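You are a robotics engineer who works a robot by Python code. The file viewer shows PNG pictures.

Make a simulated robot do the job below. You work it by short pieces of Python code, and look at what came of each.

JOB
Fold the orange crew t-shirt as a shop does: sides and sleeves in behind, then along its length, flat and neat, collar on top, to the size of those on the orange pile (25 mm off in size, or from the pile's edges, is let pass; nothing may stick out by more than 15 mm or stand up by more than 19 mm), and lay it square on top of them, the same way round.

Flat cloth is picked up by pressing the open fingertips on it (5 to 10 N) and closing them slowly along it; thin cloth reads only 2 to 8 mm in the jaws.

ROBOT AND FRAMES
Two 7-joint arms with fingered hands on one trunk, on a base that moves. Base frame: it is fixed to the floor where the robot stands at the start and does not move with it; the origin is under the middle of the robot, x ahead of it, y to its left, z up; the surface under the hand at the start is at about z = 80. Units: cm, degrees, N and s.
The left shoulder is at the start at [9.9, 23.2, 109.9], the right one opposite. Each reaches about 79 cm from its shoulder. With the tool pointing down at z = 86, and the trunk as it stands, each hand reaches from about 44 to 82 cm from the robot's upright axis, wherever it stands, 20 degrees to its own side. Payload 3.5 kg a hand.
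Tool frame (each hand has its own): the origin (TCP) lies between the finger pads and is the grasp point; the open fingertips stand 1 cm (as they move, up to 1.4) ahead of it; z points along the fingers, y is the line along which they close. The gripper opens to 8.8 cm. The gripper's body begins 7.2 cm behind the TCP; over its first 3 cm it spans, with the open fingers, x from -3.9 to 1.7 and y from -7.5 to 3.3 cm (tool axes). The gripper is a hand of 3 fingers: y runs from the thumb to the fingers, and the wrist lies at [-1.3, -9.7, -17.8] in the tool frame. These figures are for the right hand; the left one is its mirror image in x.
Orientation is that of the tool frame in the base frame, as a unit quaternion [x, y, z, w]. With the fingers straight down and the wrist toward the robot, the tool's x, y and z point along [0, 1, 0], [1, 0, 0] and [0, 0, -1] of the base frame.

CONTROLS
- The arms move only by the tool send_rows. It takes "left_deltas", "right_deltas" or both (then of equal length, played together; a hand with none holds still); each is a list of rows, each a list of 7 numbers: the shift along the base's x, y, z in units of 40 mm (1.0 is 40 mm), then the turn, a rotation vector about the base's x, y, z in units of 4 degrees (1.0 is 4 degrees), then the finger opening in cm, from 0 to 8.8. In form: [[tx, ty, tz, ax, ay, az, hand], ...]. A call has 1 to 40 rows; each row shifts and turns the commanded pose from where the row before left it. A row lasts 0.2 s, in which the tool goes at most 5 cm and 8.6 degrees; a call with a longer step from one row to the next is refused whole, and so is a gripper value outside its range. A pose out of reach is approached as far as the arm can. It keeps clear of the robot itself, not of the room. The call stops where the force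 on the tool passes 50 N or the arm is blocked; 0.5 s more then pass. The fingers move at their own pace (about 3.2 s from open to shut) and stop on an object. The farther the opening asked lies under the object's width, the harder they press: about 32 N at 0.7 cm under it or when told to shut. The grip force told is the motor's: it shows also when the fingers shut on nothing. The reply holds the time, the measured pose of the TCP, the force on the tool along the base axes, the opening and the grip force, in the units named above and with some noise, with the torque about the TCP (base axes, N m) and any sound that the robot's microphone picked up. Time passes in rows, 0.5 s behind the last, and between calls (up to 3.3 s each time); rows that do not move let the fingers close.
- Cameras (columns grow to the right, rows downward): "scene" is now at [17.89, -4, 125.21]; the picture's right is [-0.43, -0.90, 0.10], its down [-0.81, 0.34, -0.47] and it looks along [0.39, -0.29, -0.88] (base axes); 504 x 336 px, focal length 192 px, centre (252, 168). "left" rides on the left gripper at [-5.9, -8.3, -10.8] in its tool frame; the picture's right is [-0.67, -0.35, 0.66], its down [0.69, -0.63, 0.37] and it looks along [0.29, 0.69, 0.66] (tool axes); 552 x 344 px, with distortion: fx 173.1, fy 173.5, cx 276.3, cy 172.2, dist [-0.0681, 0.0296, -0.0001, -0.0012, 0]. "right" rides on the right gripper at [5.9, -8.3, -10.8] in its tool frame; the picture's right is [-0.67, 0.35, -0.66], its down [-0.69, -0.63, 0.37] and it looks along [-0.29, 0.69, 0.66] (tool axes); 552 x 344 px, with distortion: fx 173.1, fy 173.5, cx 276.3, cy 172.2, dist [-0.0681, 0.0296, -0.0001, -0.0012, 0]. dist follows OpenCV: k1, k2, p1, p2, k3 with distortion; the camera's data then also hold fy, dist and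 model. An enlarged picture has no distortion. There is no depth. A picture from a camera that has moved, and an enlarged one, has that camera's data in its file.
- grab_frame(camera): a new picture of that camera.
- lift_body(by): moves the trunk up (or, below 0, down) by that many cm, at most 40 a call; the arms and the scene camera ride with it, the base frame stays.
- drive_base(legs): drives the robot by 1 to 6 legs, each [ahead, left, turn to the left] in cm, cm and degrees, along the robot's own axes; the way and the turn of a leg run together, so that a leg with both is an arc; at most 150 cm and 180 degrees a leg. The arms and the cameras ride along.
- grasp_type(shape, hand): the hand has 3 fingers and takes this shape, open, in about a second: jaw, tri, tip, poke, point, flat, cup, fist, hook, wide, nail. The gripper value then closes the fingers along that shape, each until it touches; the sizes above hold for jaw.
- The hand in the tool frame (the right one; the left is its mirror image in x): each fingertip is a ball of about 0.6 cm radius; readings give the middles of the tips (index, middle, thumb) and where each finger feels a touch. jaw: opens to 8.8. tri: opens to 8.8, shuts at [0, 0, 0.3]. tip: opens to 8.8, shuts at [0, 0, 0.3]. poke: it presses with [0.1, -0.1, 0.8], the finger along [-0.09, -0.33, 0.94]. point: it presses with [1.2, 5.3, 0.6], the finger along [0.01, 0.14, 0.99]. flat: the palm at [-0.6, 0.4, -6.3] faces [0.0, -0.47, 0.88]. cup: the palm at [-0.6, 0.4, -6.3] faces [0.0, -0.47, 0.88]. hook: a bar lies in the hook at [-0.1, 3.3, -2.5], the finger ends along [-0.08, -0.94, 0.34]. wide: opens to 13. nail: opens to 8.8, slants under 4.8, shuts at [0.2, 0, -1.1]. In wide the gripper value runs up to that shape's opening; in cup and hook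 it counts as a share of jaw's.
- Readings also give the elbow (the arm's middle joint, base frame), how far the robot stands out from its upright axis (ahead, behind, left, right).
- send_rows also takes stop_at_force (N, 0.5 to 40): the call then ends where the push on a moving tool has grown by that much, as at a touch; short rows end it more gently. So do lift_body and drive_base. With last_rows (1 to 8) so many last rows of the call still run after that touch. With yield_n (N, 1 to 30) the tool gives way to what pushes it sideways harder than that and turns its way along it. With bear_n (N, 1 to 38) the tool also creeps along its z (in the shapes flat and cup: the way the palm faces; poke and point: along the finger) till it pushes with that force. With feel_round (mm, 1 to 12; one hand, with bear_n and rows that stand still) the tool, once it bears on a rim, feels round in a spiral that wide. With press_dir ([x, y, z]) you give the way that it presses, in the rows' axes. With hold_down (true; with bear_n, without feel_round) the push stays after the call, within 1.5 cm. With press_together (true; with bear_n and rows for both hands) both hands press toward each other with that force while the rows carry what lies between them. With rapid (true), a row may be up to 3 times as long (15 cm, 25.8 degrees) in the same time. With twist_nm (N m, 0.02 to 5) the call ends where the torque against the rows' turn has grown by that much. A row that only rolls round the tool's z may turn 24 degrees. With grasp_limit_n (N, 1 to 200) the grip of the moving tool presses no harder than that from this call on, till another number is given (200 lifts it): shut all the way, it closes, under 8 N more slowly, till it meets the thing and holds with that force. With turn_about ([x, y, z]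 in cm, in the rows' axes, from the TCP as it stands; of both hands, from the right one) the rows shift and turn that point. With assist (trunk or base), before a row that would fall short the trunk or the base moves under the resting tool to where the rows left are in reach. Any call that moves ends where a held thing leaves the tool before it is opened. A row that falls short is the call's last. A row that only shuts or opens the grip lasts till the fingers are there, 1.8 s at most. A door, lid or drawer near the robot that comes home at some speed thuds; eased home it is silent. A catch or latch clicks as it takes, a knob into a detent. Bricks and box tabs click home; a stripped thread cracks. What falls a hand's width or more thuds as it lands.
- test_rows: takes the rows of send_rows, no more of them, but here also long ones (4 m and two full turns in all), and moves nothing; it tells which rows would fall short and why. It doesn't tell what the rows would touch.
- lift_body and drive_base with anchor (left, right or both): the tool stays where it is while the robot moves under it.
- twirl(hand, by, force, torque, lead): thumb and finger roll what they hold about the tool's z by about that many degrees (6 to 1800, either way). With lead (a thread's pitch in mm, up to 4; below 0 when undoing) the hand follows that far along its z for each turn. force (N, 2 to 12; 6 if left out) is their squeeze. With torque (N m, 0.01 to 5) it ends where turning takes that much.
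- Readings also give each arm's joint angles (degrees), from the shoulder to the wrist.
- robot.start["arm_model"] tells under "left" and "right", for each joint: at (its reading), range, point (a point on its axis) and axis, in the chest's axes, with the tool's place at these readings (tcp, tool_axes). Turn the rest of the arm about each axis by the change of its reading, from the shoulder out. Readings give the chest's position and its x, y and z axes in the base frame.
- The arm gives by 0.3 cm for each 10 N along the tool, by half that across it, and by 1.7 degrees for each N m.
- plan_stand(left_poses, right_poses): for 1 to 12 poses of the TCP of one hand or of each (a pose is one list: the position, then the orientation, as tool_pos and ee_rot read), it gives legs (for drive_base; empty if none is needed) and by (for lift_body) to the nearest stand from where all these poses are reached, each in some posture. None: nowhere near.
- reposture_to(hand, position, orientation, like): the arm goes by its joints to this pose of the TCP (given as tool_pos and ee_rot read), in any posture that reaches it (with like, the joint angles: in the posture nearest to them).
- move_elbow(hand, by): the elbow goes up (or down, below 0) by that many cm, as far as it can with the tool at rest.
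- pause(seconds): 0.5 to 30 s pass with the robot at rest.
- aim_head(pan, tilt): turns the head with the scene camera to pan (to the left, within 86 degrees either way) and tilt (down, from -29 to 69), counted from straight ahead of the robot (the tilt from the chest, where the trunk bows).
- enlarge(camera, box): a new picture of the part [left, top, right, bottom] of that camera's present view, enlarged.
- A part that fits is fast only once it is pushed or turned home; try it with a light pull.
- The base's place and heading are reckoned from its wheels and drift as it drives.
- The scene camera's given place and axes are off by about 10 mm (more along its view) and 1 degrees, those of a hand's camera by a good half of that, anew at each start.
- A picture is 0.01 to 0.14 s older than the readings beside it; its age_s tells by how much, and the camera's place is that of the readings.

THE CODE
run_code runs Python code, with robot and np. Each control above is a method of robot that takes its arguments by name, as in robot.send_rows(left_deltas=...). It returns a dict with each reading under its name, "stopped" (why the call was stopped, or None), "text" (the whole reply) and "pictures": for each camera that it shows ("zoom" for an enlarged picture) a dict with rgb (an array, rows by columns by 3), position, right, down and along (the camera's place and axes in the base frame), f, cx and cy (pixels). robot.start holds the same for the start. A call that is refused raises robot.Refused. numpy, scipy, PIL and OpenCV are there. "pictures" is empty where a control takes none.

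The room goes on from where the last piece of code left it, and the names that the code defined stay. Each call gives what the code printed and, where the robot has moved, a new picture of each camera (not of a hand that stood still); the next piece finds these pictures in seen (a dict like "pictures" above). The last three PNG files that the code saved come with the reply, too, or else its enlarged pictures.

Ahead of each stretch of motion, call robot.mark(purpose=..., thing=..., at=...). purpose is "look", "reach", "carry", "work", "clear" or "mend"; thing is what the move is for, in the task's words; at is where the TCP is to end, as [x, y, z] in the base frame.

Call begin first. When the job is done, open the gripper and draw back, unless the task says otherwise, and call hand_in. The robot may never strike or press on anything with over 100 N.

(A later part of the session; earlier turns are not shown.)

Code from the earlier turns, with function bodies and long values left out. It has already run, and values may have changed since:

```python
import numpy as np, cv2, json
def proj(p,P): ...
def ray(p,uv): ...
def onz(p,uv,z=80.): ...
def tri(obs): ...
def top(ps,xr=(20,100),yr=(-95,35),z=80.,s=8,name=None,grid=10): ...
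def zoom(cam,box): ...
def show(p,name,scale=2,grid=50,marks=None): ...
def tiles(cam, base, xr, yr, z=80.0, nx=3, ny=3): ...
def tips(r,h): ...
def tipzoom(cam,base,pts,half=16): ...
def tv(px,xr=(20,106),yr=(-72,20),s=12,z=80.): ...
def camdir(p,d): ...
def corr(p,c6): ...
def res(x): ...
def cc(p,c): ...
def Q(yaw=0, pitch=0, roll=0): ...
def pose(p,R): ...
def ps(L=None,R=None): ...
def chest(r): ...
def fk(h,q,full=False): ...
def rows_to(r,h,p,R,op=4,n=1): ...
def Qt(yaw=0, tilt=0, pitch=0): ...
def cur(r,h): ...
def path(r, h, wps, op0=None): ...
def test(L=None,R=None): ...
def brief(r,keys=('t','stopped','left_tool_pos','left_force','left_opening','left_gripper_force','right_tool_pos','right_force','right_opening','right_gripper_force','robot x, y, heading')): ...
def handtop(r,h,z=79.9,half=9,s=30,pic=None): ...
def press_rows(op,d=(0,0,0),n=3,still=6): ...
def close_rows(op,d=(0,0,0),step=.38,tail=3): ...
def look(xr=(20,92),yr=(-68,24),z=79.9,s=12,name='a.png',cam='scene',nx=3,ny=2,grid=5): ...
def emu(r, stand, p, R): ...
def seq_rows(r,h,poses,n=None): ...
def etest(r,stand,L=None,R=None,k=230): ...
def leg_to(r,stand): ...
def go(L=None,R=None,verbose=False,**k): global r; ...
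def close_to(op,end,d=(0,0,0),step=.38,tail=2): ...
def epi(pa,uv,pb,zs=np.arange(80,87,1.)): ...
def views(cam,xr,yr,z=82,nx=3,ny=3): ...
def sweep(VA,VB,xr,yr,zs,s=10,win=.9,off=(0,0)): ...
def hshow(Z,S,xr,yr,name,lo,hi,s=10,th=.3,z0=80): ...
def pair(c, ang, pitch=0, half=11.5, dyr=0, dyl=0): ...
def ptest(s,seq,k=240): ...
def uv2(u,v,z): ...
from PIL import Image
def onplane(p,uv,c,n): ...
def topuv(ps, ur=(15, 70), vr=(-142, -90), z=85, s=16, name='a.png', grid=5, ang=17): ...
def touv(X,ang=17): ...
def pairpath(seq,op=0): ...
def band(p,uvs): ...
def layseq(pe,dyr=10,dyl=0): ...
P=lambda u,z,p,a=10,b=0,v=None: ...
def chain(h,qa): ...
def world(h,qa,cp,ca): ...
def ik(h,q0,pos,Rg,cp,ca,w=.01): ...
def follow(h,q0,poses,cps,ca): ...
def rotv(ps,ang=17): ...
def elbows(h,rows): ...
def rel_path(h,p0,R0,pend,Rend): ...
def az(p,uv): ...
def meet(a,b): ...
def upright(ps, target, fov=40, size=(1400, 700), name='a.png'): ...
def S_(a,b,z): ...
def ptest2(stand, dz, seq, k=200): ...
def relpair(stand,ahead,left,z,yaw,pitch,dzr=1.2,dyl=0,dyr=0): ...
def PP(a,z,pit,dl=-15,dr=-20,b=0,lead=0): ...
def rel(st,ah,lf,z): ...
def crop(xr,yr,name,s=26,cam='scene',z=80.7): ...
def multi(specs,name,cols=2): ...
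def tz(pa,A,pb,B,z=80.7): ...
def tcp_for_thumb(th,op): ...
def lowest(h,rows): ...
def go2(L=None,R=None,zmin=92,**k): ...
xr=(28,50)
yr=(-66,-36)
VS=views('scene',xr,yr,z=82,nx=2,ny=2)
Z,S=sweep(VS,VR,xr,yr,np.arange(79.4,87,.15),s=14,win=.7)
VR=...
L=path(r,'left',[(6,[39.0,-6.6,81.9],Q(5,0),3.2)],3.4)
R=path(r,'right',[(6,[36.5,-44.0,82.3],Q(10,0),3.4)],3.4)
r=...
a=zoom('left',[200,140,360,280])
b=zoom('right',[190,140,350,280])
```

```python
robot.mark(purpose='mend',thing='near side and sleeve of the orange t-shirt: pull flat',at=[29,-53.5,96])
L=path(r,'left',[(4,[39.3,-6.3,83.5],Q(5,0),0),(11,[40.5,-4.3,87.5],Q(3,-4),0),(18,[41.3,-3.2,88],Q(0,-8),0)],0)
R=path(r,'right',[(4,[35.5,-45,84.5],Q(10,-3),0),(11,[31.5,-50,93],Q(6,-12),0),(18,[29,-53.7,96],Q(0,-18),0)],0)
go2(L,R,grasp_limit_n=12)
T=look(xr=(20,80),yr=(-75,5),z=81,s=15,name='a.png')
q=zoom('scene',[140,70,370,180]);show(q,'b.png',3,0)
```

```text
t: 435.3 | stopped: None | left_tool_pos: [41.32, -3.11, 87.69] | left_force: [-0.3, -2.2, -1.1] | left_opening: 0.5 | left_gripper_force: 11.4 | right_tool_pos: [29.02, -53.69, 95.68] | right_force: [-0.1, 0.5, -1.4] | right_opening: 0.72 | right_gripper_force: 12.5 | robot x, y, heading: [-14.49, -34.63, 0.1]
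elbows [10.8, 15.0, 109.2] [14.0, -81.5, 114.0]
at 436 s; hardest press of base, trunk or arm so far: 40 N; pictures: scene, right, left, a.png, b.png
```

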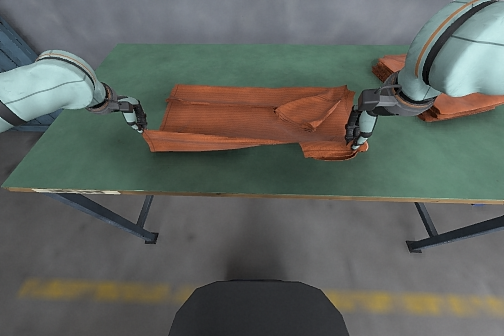

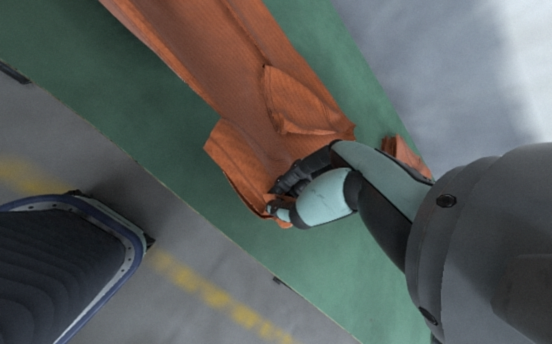

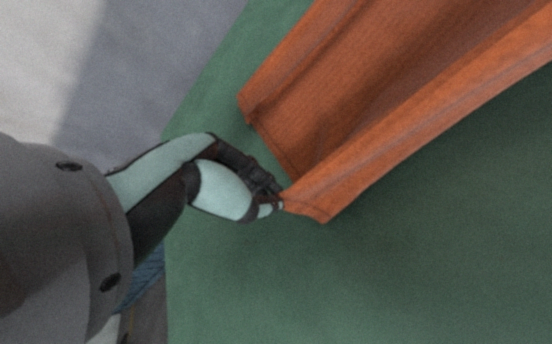

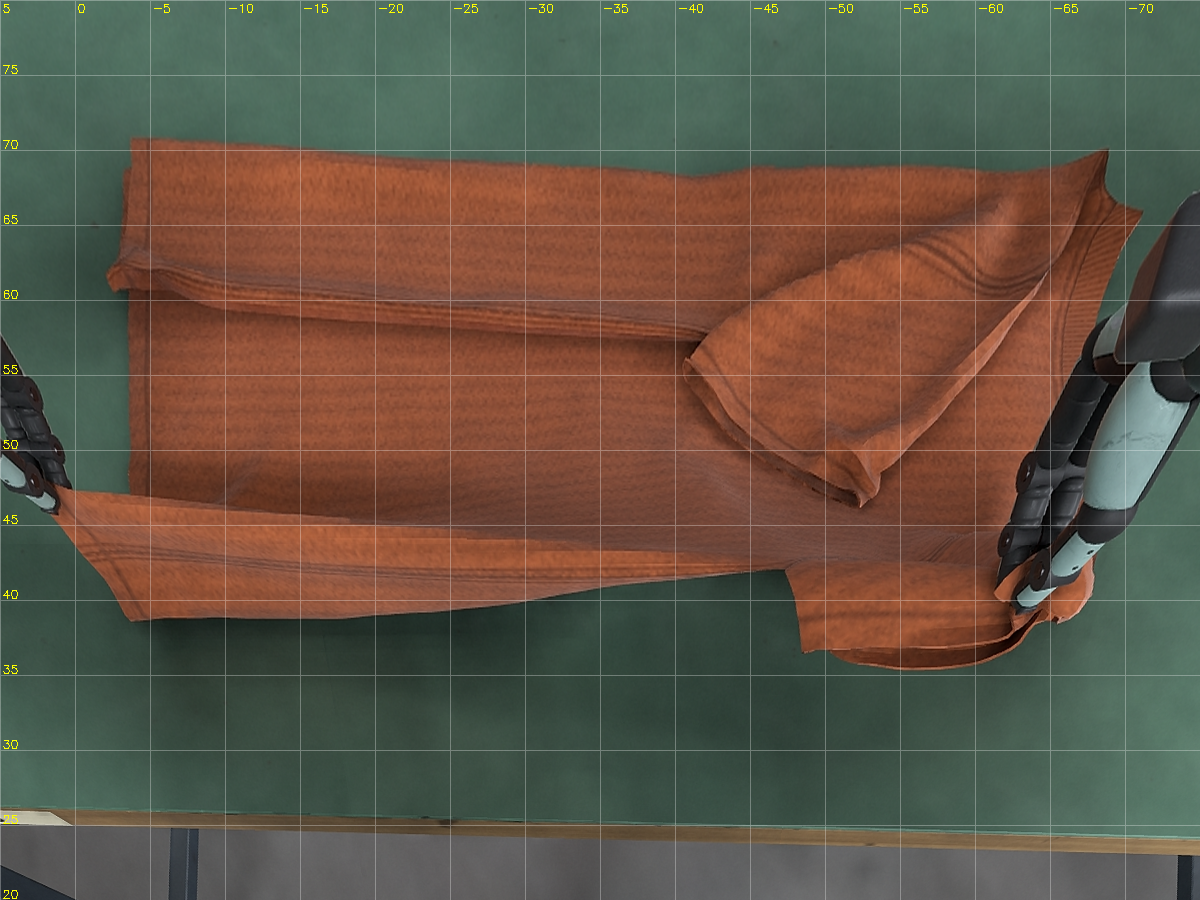

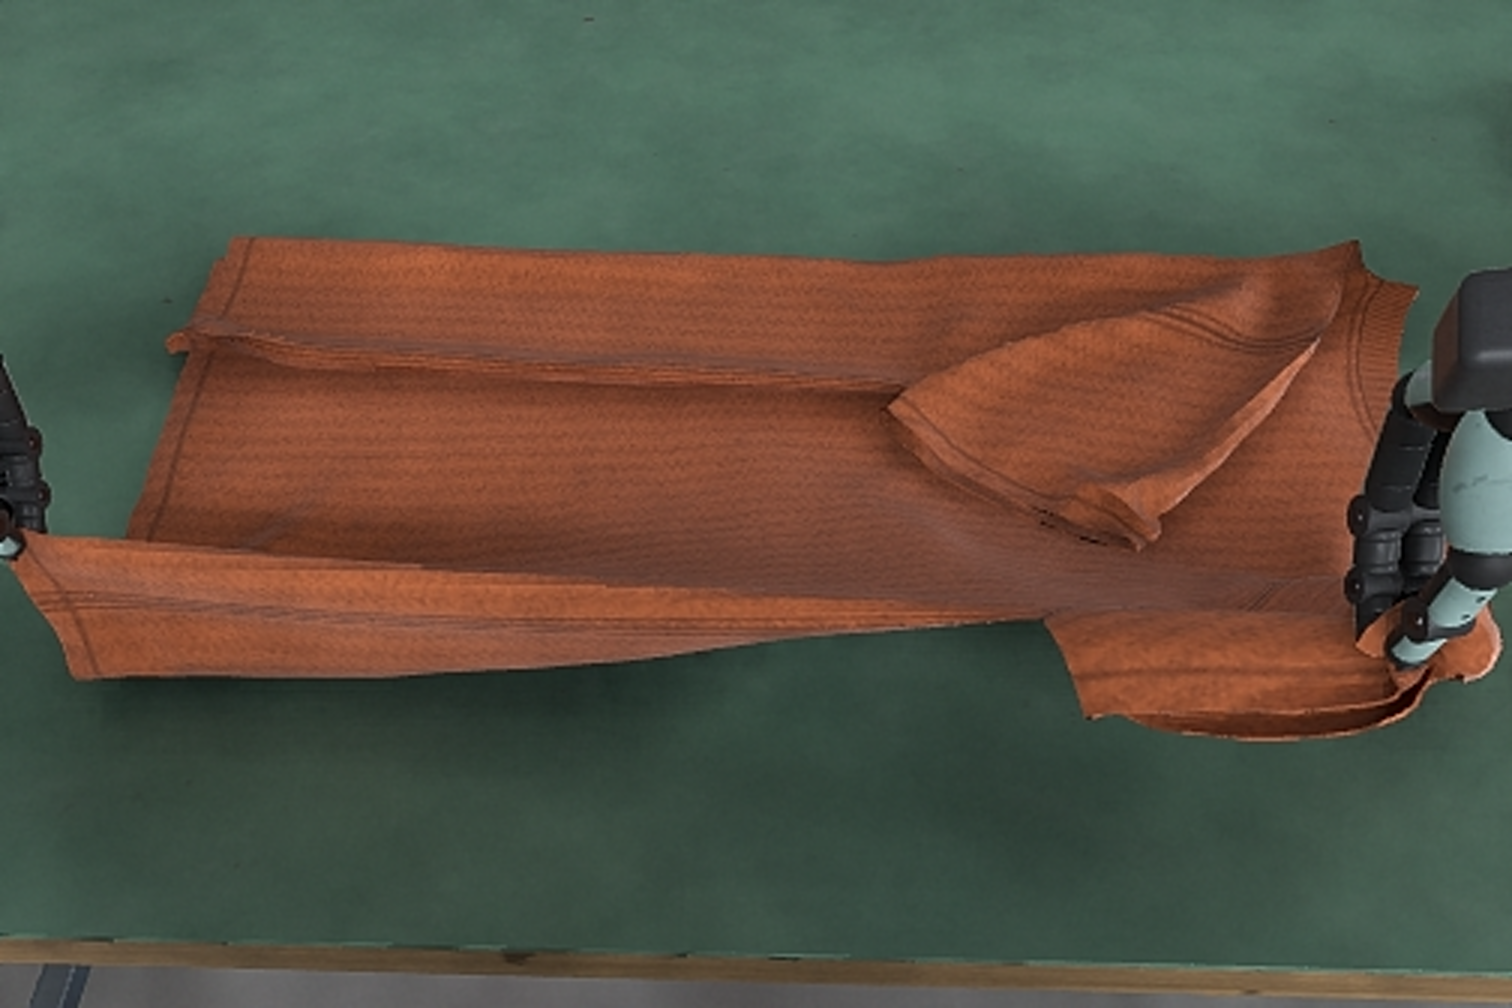

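```python
robot.mark(purpose='work',thing='near side and sleeve of the orange t-shirt: fold in',at=[43,-53.5,96])
r=robot.drive_base(legs=[[13,0,0]],anchor='left');brief(r);print(r['left_elbow'],r['right_elbow'])
T=look(xr=(25,80),yr=(-75,5),z=81,s=15,name='a.png')
```

```text
t: 439.0 | stopped: None | left_tool_pos: [41.3, -3.0, 87.75] | left_force: [0.6, 0.5, -2.0] | left_opening: 0.5 | left_gripper_force: 12.0 | right_tool_pos: [42.02, -53.58, 95.74] | right_force: [-1.3, -1.7, -1.5] | right_opening: 0.7 | right_gripper_force: 12.1 | robot x, y, heading: [-1.08, -34.46, 0.1]
[14.8, 18.1, 114.8] [27.0, -81.4, 114.0]
at 439 s; hardest press of base, trunk or arm so far: 40 N; pictures: scene, right, a.png
```

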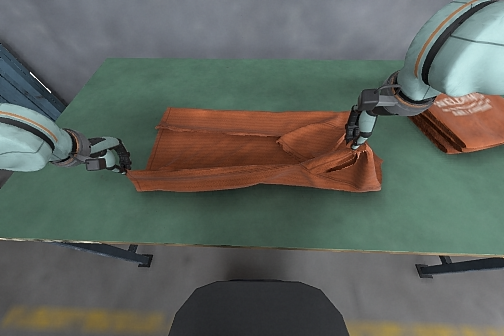

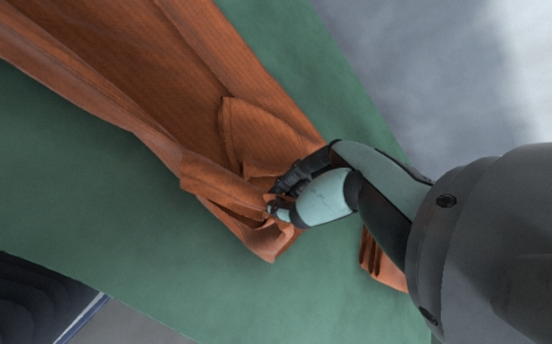

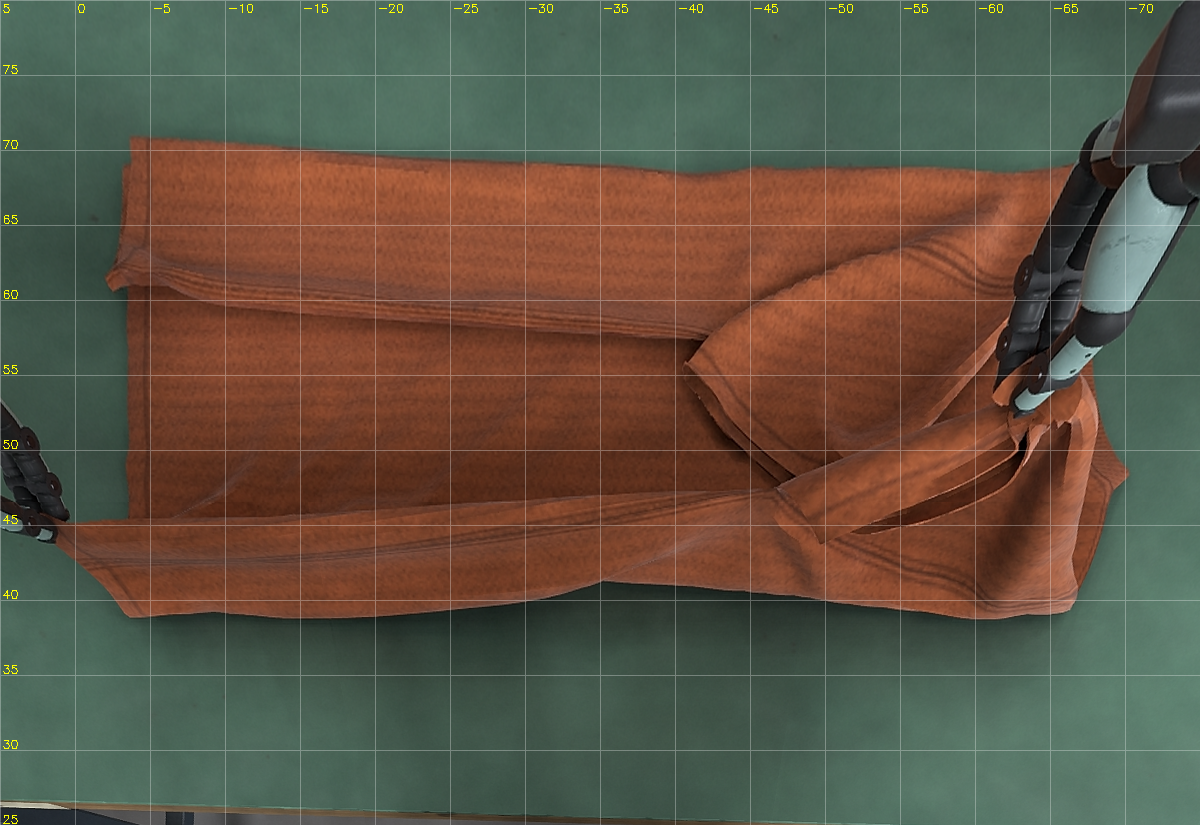

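```python
robot.mark(purpose='work',thing='near side and sleeve of the orange t-shirt: fold in',at=[59,-53,84])
L=path(r,'left',[(7,[46.5,-3.3,87],Q(0,-18),0),(15,[50.8,-3.6,83],Q(0,-28),0)],0)
R=path(r,'right',[(7,[51.5,-53.2,93.5],Q(0,-24),0),(15,[58.7,-53,84.6],Q(0,-30),0)],0)
go2(L,R,grasp_limit_n=12)
T=look(xr=(30,78),yr=(-75,5),z=81,s=16,name='a.png')
q=zoom('left',[200,40,480,290]);show(q,'b.png',2,0)
```

```text
t: 442.7 | stopped: None | left_tool_pos: [50.86, -3.59, 82.92] | left_force: [-1.5, 1.3, -1.2] | left_opening: 0.48 | left_gripper_force: 11.8 | right_tool_pos: [58.75, -53.02, 84.51] | right_force: [-2.9, 0.1, 0.4] | right_opening: 0.7 | right_gripper_force: 11.8 | robot x, y, heading: [-1.1, -34.46, 0.1]
elbows [26.4, 13.4, 107.1] [35.6, -71.3, 105.6]
at 443 s; hardest press of base, trunk or arm so far: 40 N; pictures: scene, right, left, a.png, b.png
```

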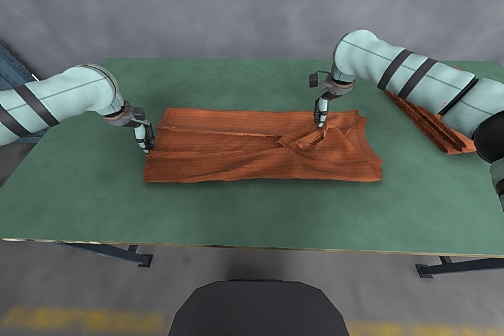

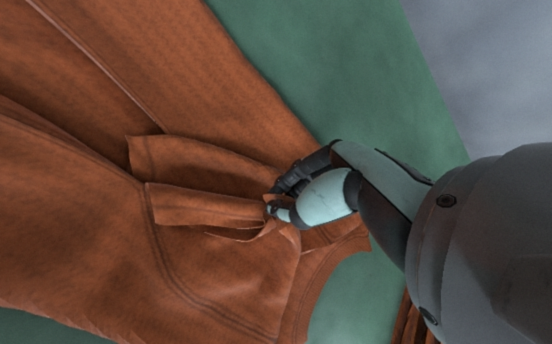

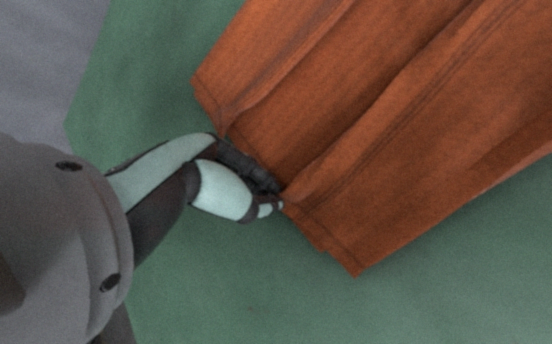

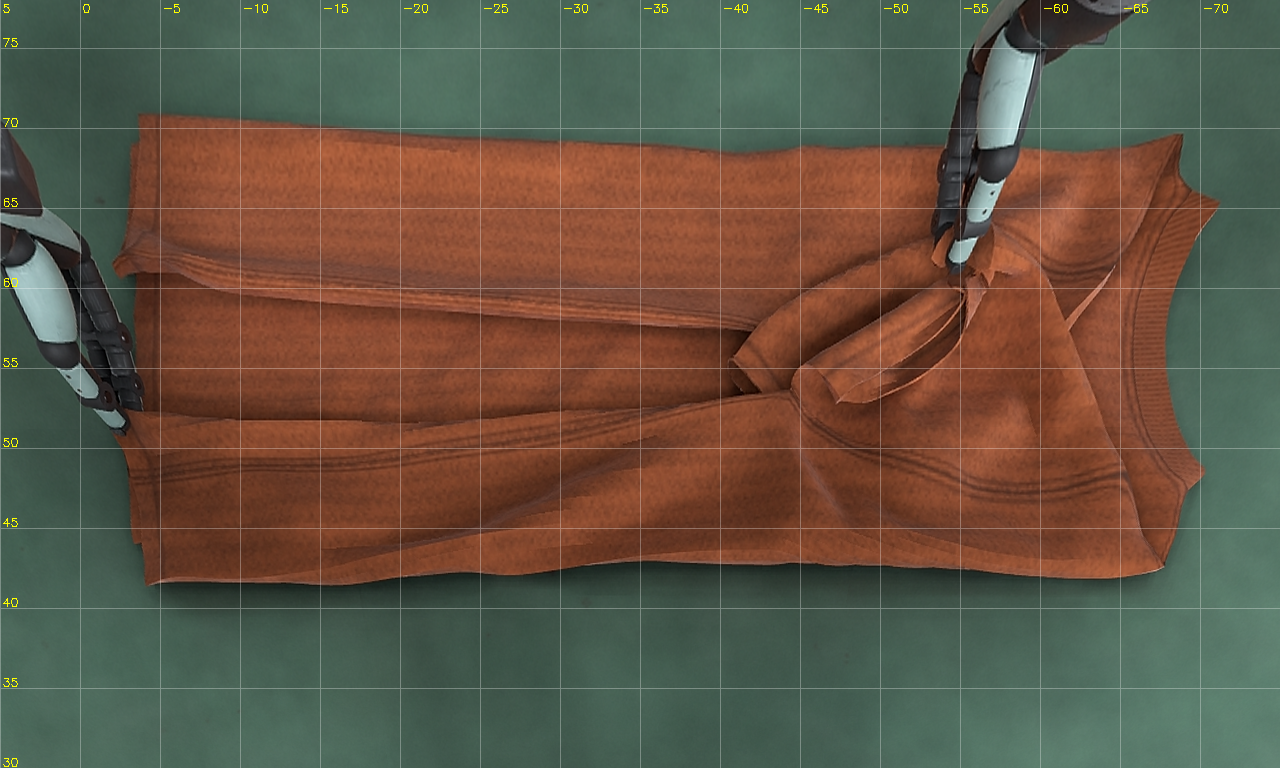

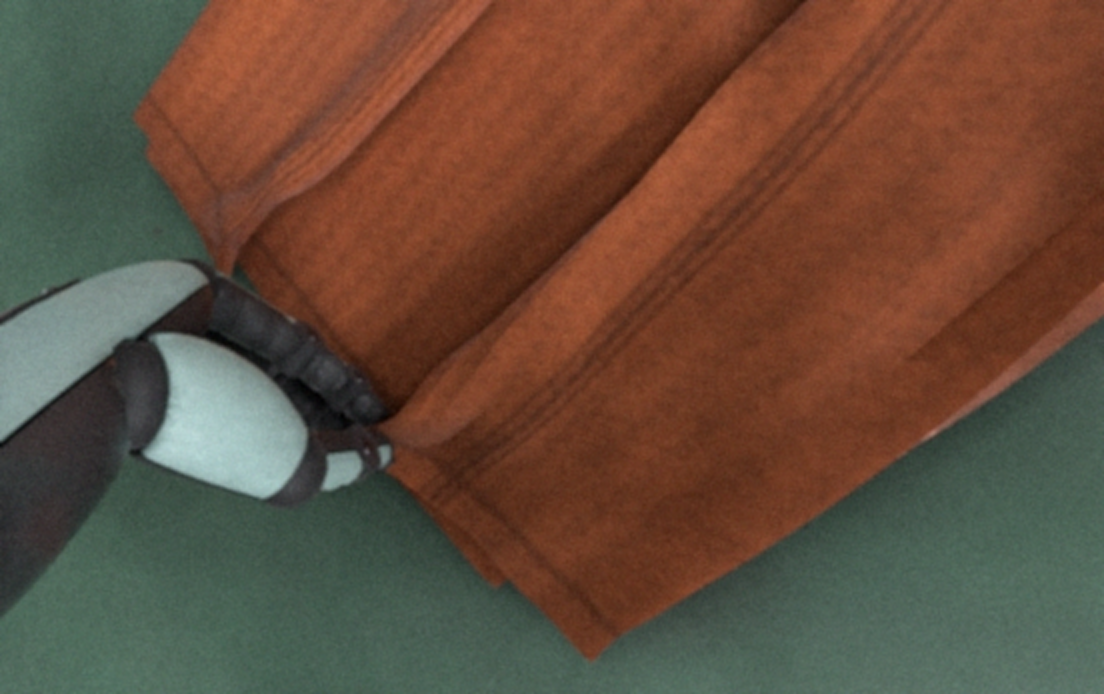

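```python
L=path(r,'left',[(9,[54.6,-3.9,82.3],Q(0,-28),0)],0)
R=path(r,'right',[(9,[62.8,-54.4,83.3],Q(0,-30),0)],0)
go2(L,R,grasp_limit_n=12)
T=look(xr=(30,78),yr=(-75,5),z=81,s=16,name='a.png')
q=zoom('right',[110,100,380,344]);show(q,'b.png',2,0)
```

```text
t: 445.1 | stopped: None | left_tool_pos: [54.55, -3.88, 82.28] | left_force: [0.7, 0.8, -2.3] | left_opening: 0.51 | left_gripper_force: 11.6 | right_tool_pos: [62.8, -54.39, 83.35] | right_force: [-2.2, -0.2, 0.8] | right_opening: 0.7 | right_gripper_force: 11.7 | robot x, y, heading: [-1.1, -34.46, 0.1]
elbows [28.9, 11.3, 105.9] [36.9, -68.0, 104.8]
at 445 s; hardest press of base, trunk or arm so far: 40 N; pictures: scene, right, left, a.png, b.png
```

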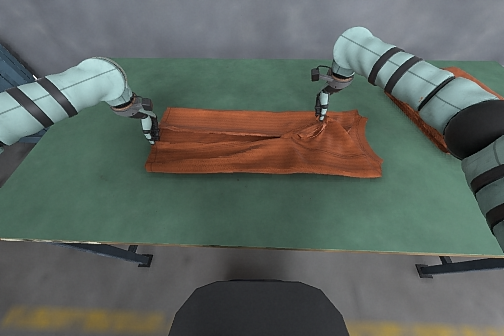

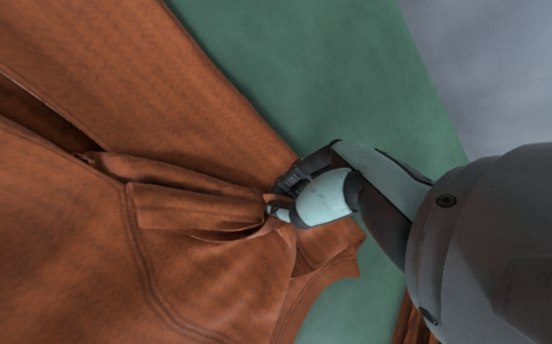

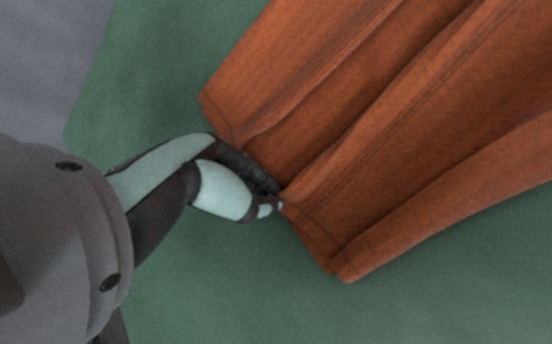

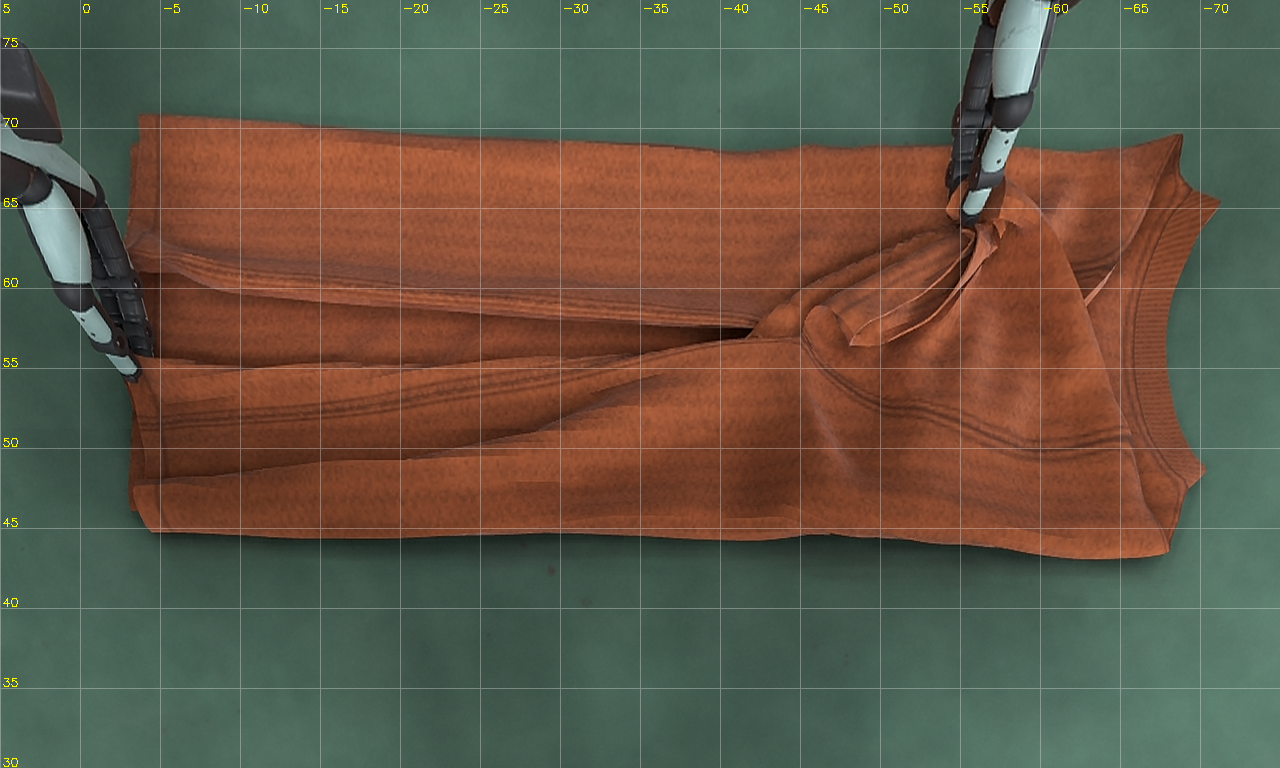

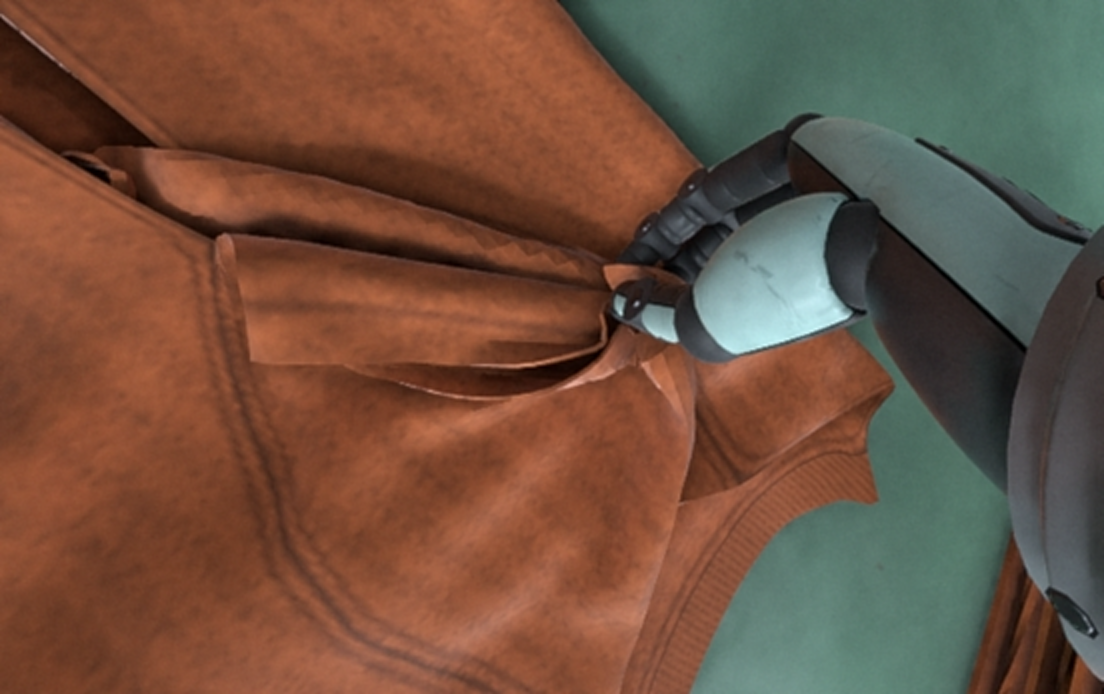

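```python
robot.mark(purpose='mend',thing='near side and sleeve of the orange t-shirt: unroll',at=[35.5,-53.7,93.5])
L=path(r,'left',[(4,[52.5,-3.7,85.5],Q(0,-28),0),(10,[45,-3.4,89],Q(0,-26),0),(17,[38.5,-3.3,86.5],Q(0,-25),0)],0)
R=path(r,'right',[(4,[59,-54.2,89],Q(0,-30),0),(10,[47,-53.9,96],Q(0,-32),0),(17,[35.5,-53.7,93.5],Q(0,-35),0)],0)
go2(L,R,grasp_limit_n=12)
T=look(xr=(30,78),yr=(-75,5),z=81,s=16,name='a.png')
q=zoom('right',[110,20,380,270]);show(q,'b.png',2,0)
```

```text
t: 449.1 | stopped: None | left_tool_pos: [38.55, -3.35, 86.52] | left_force: [0.1, 0.1, -2.4] | left_opening: 0.51 | left_gripper_force: 12.1 | right_tool_pos: [35.5, -53.69, 93.49] | right_force: [0.2, -0.2, 0.4] | right_opening: 0.7 | right_gripper_force: 11.7 | robot x, y, heading: [-1.1, -34.46, 0.1]
elbows [17.2, 17.7, 113.3] [26.6, -81.7, 114.0]
at 449 s; hardest press of base, trunk or arm so far: 40 N; pictures: scene, right, left, a.png, b.png
```

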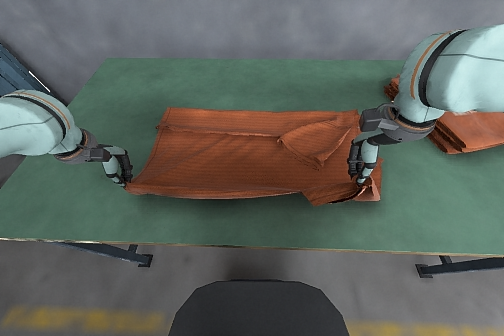

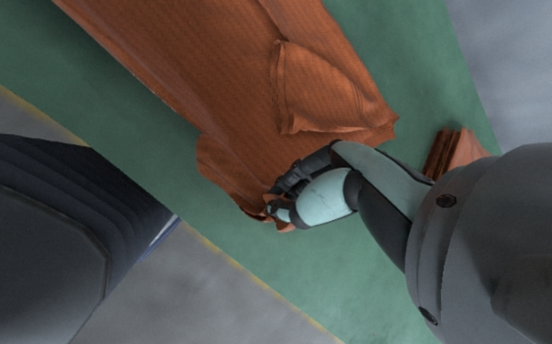

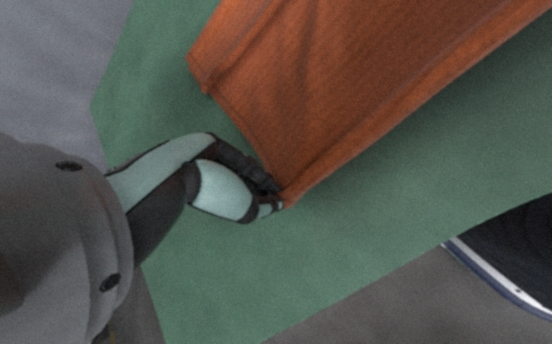

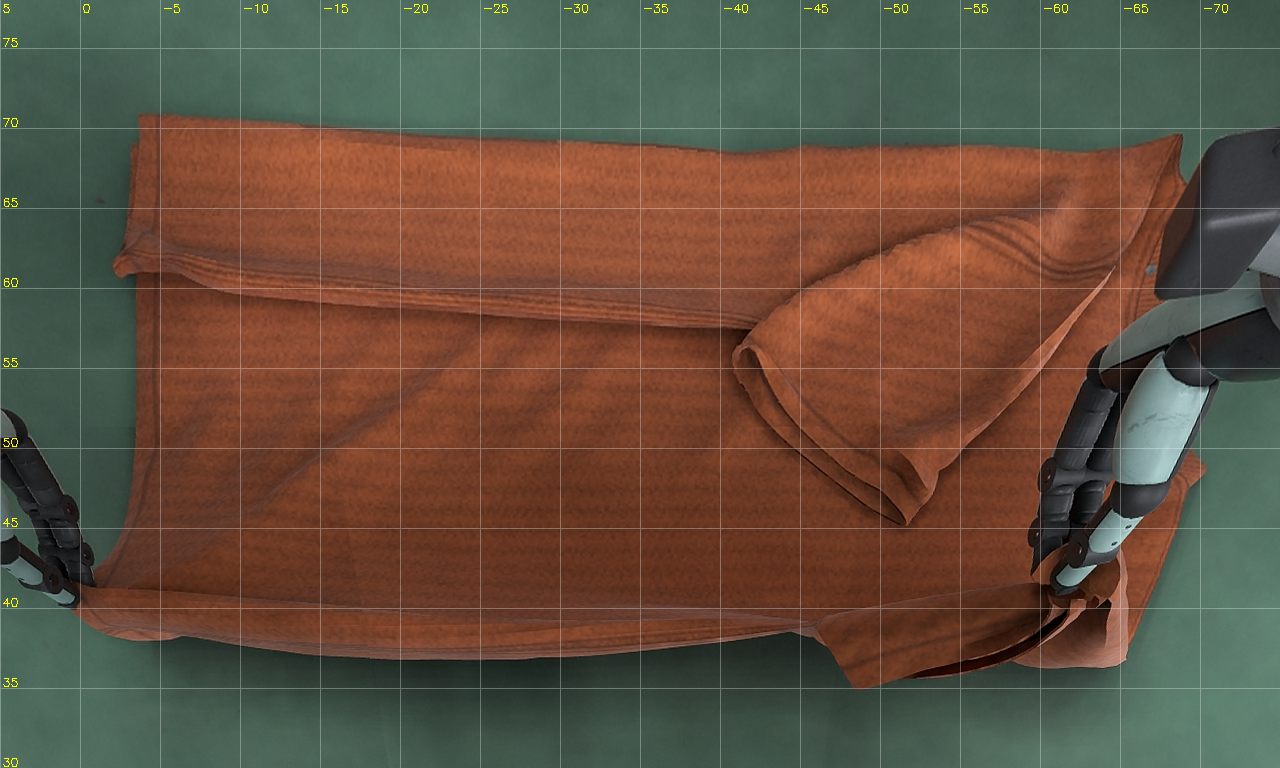

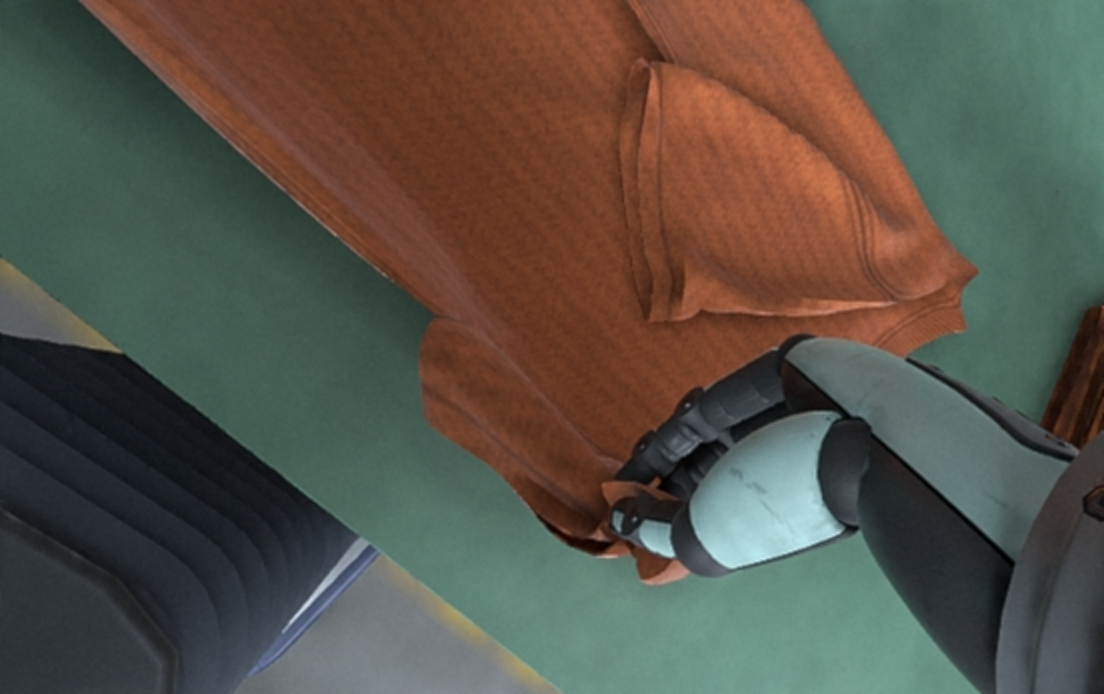

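```python
robot.mark(purpose='work',thing='near side and sleeve of the orange t-shirt: fold in',at=[55.5,-53.7,83.6])
L=path(r,'left',[(6,[43,-3.4,87.8],Q(0,-25),0),(12,[48,-3.5,86],Q(0,-27),0),(19,[50.8,-3.7,82.4],Q(0,-28),0)],0)
R=path(r,'right',[(6,[42.5,-53.7,94.3],Q(0,-33),0),(12,[51,-53.7,90.5],Q(0,-31),0),(19,[55.5,-53.7,83.6],Q(0,-30),0)],0)
go2(L,R,grasp_limit_n=12)
T=look(xr=(30,78),yr=(-75,5),z=81,s=16,name='a.png')
q=zoom('right',[110,100,380,344]);show(q,'b.png',2,0)
```

```text
t: 453.8 | stopped: None | left_tool_pos: [50.78, -3.66, 82.41] | left_force: [0.0, 0.4, -1.4] | left_opening: 0.51 | left_gripper_force: 12.0 | right_tool_pos: [55.46, -53.74, 83.6] | right_force: [-1.4, -0.9, 1.0] | right_opening: 0.7 | right_gripper_force: 11.6 | robot x, y, heading: [-1.1, -34.46, 0.1]
elbows [26.4, 13.39, 106.8] [33.89, -74.0, 105.0]
at 454 s; hardest press of base, trunk or arm so far: 40 N; pictures: scene, right, left, a.png, b.png
```

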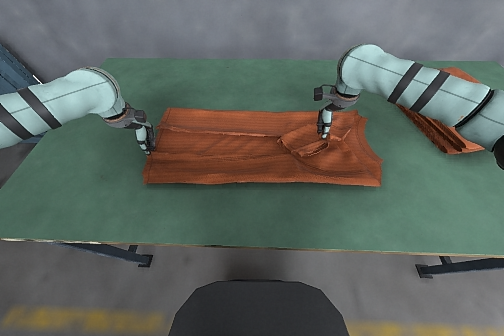

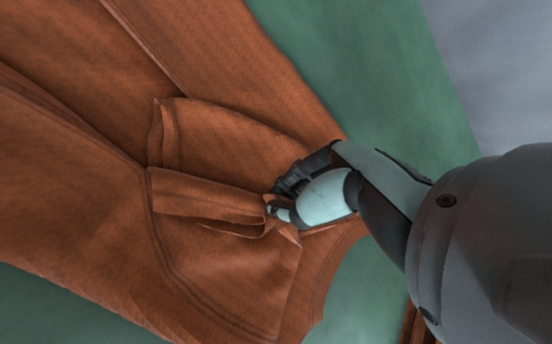

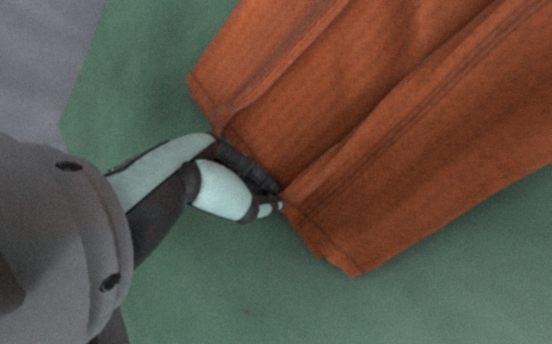

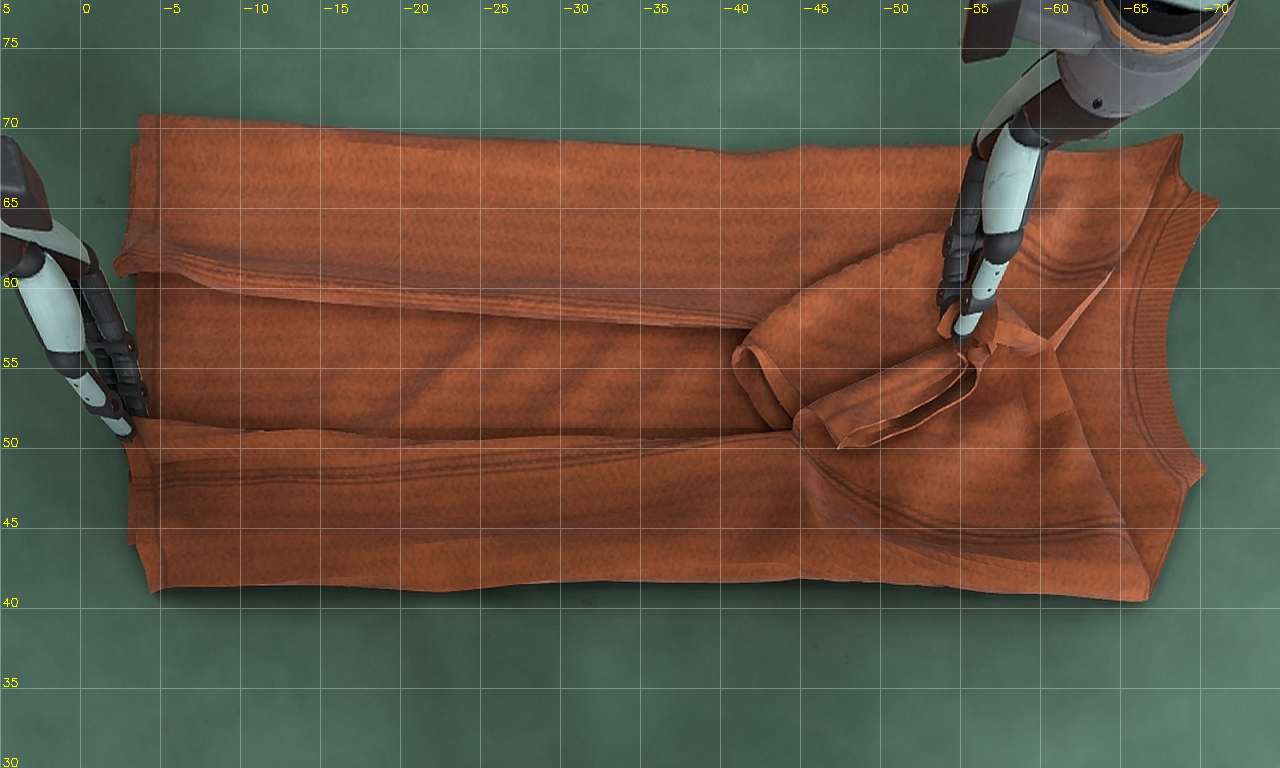

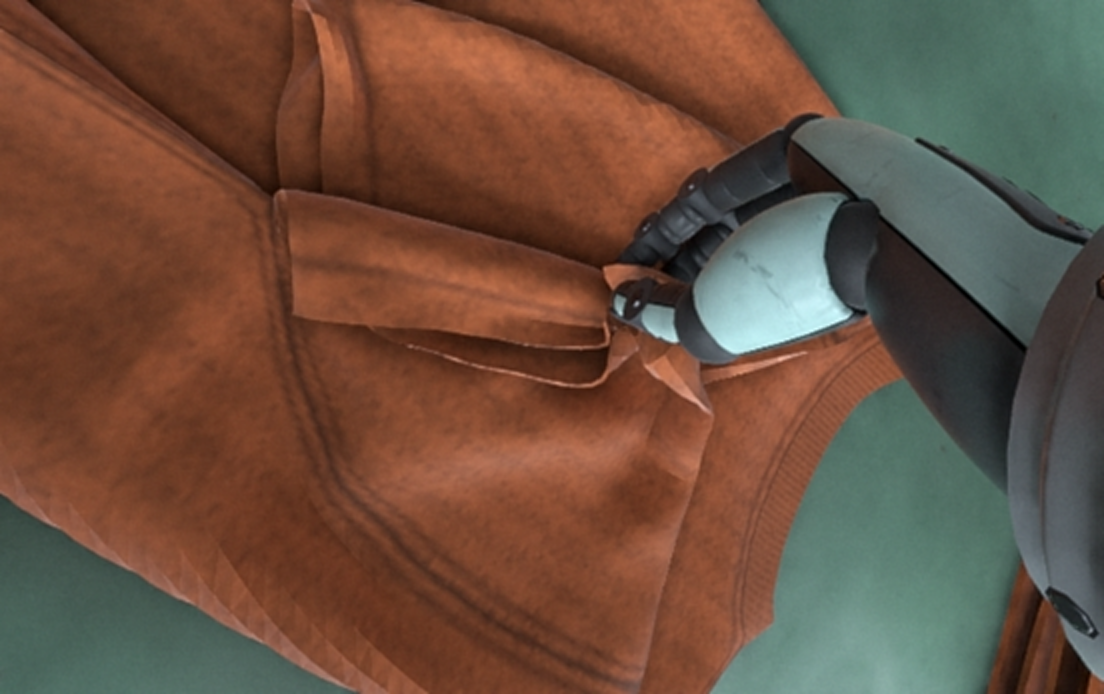

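```python
V=look(xr=(30,85),yr=(-80,8),z=80.5,s=16,name='a.png')
p=robot.grab_frame(camera='scene')['pictures']['scene'];show(p,'b.png',2)
```

```text
at 454 s; hardest press of base, trunk or arm so far: 40 N; pictures: a.png, b.png
```

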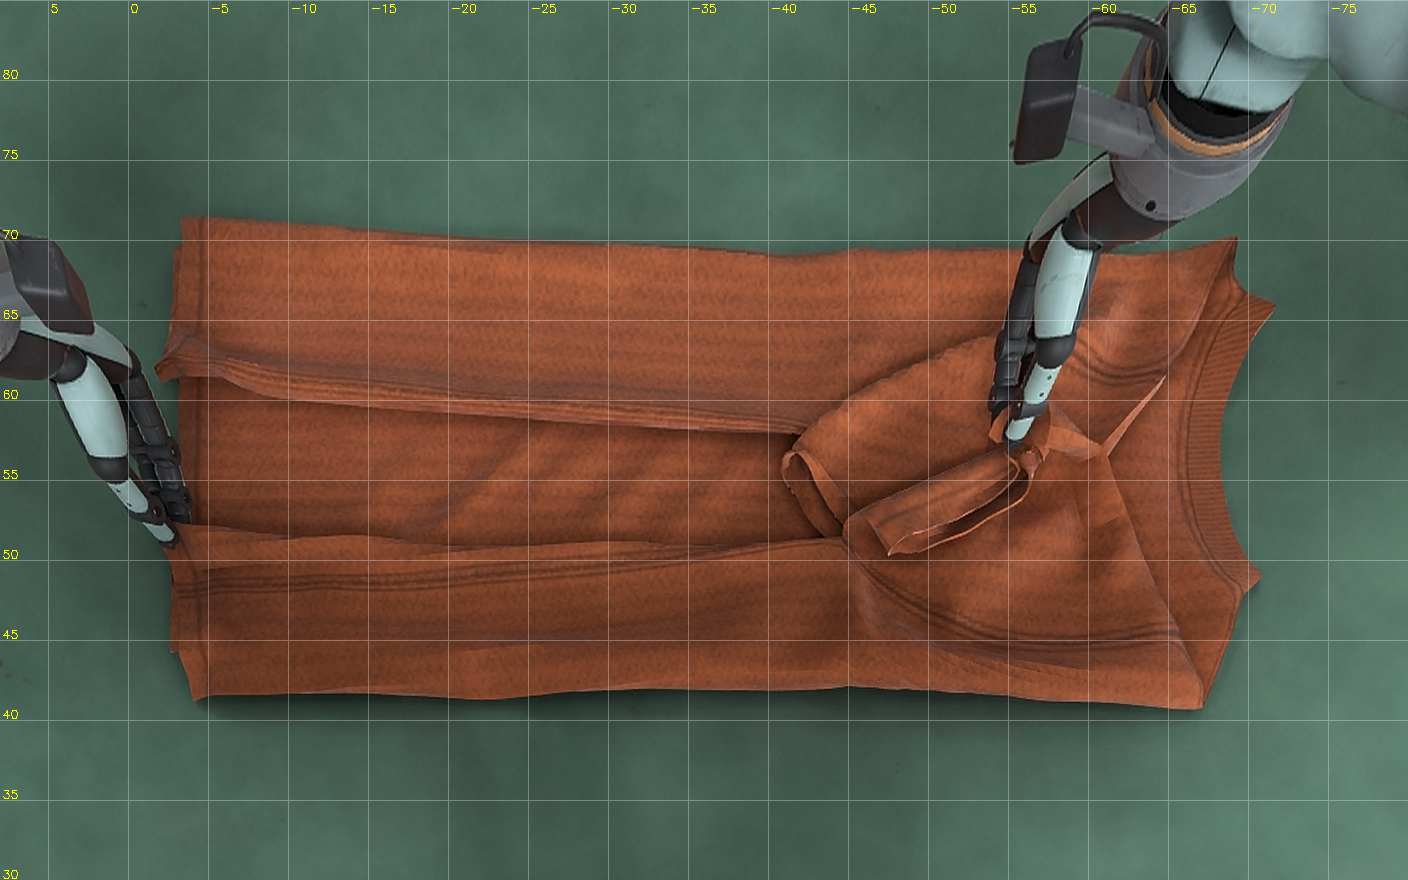

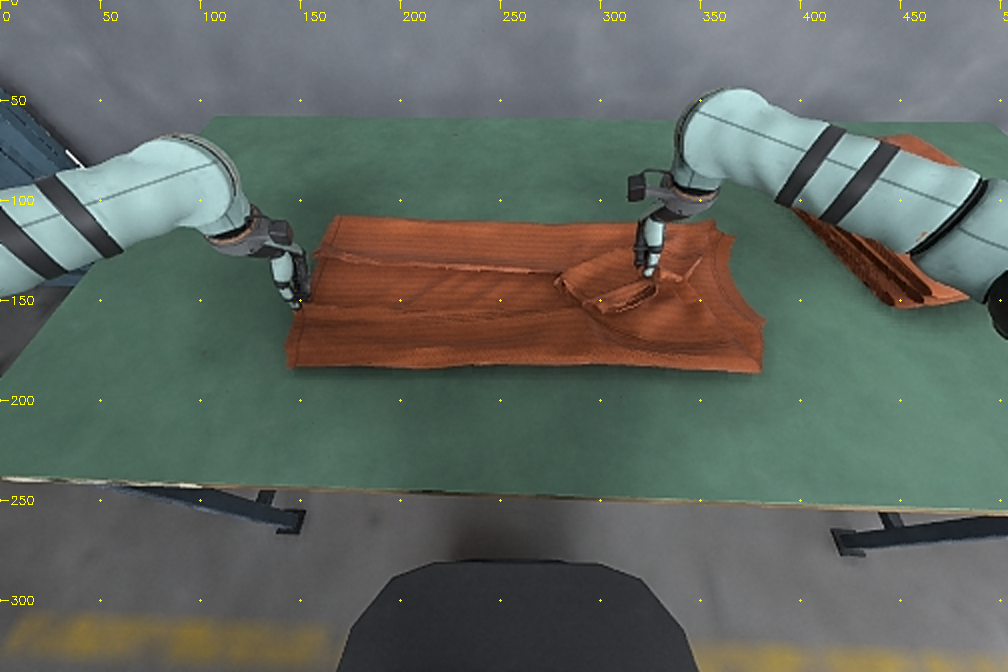

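```python
z=zoom('scene',(265,100,395,190));Image.fromarray(z['rgb']).resize((1260,872)).save('a.png')
p=robot.grab_frame(camera='right')['pictures']['right'];show(p,'b.png',2)
p=robot.grab_frame(camera='left')['pictures']['left'];show(p,'c.png',2)
```

```text
at 454 s; hardest press of base, trunk or arm so far: 40 N; pictures: a.png, b.png, c.png
```

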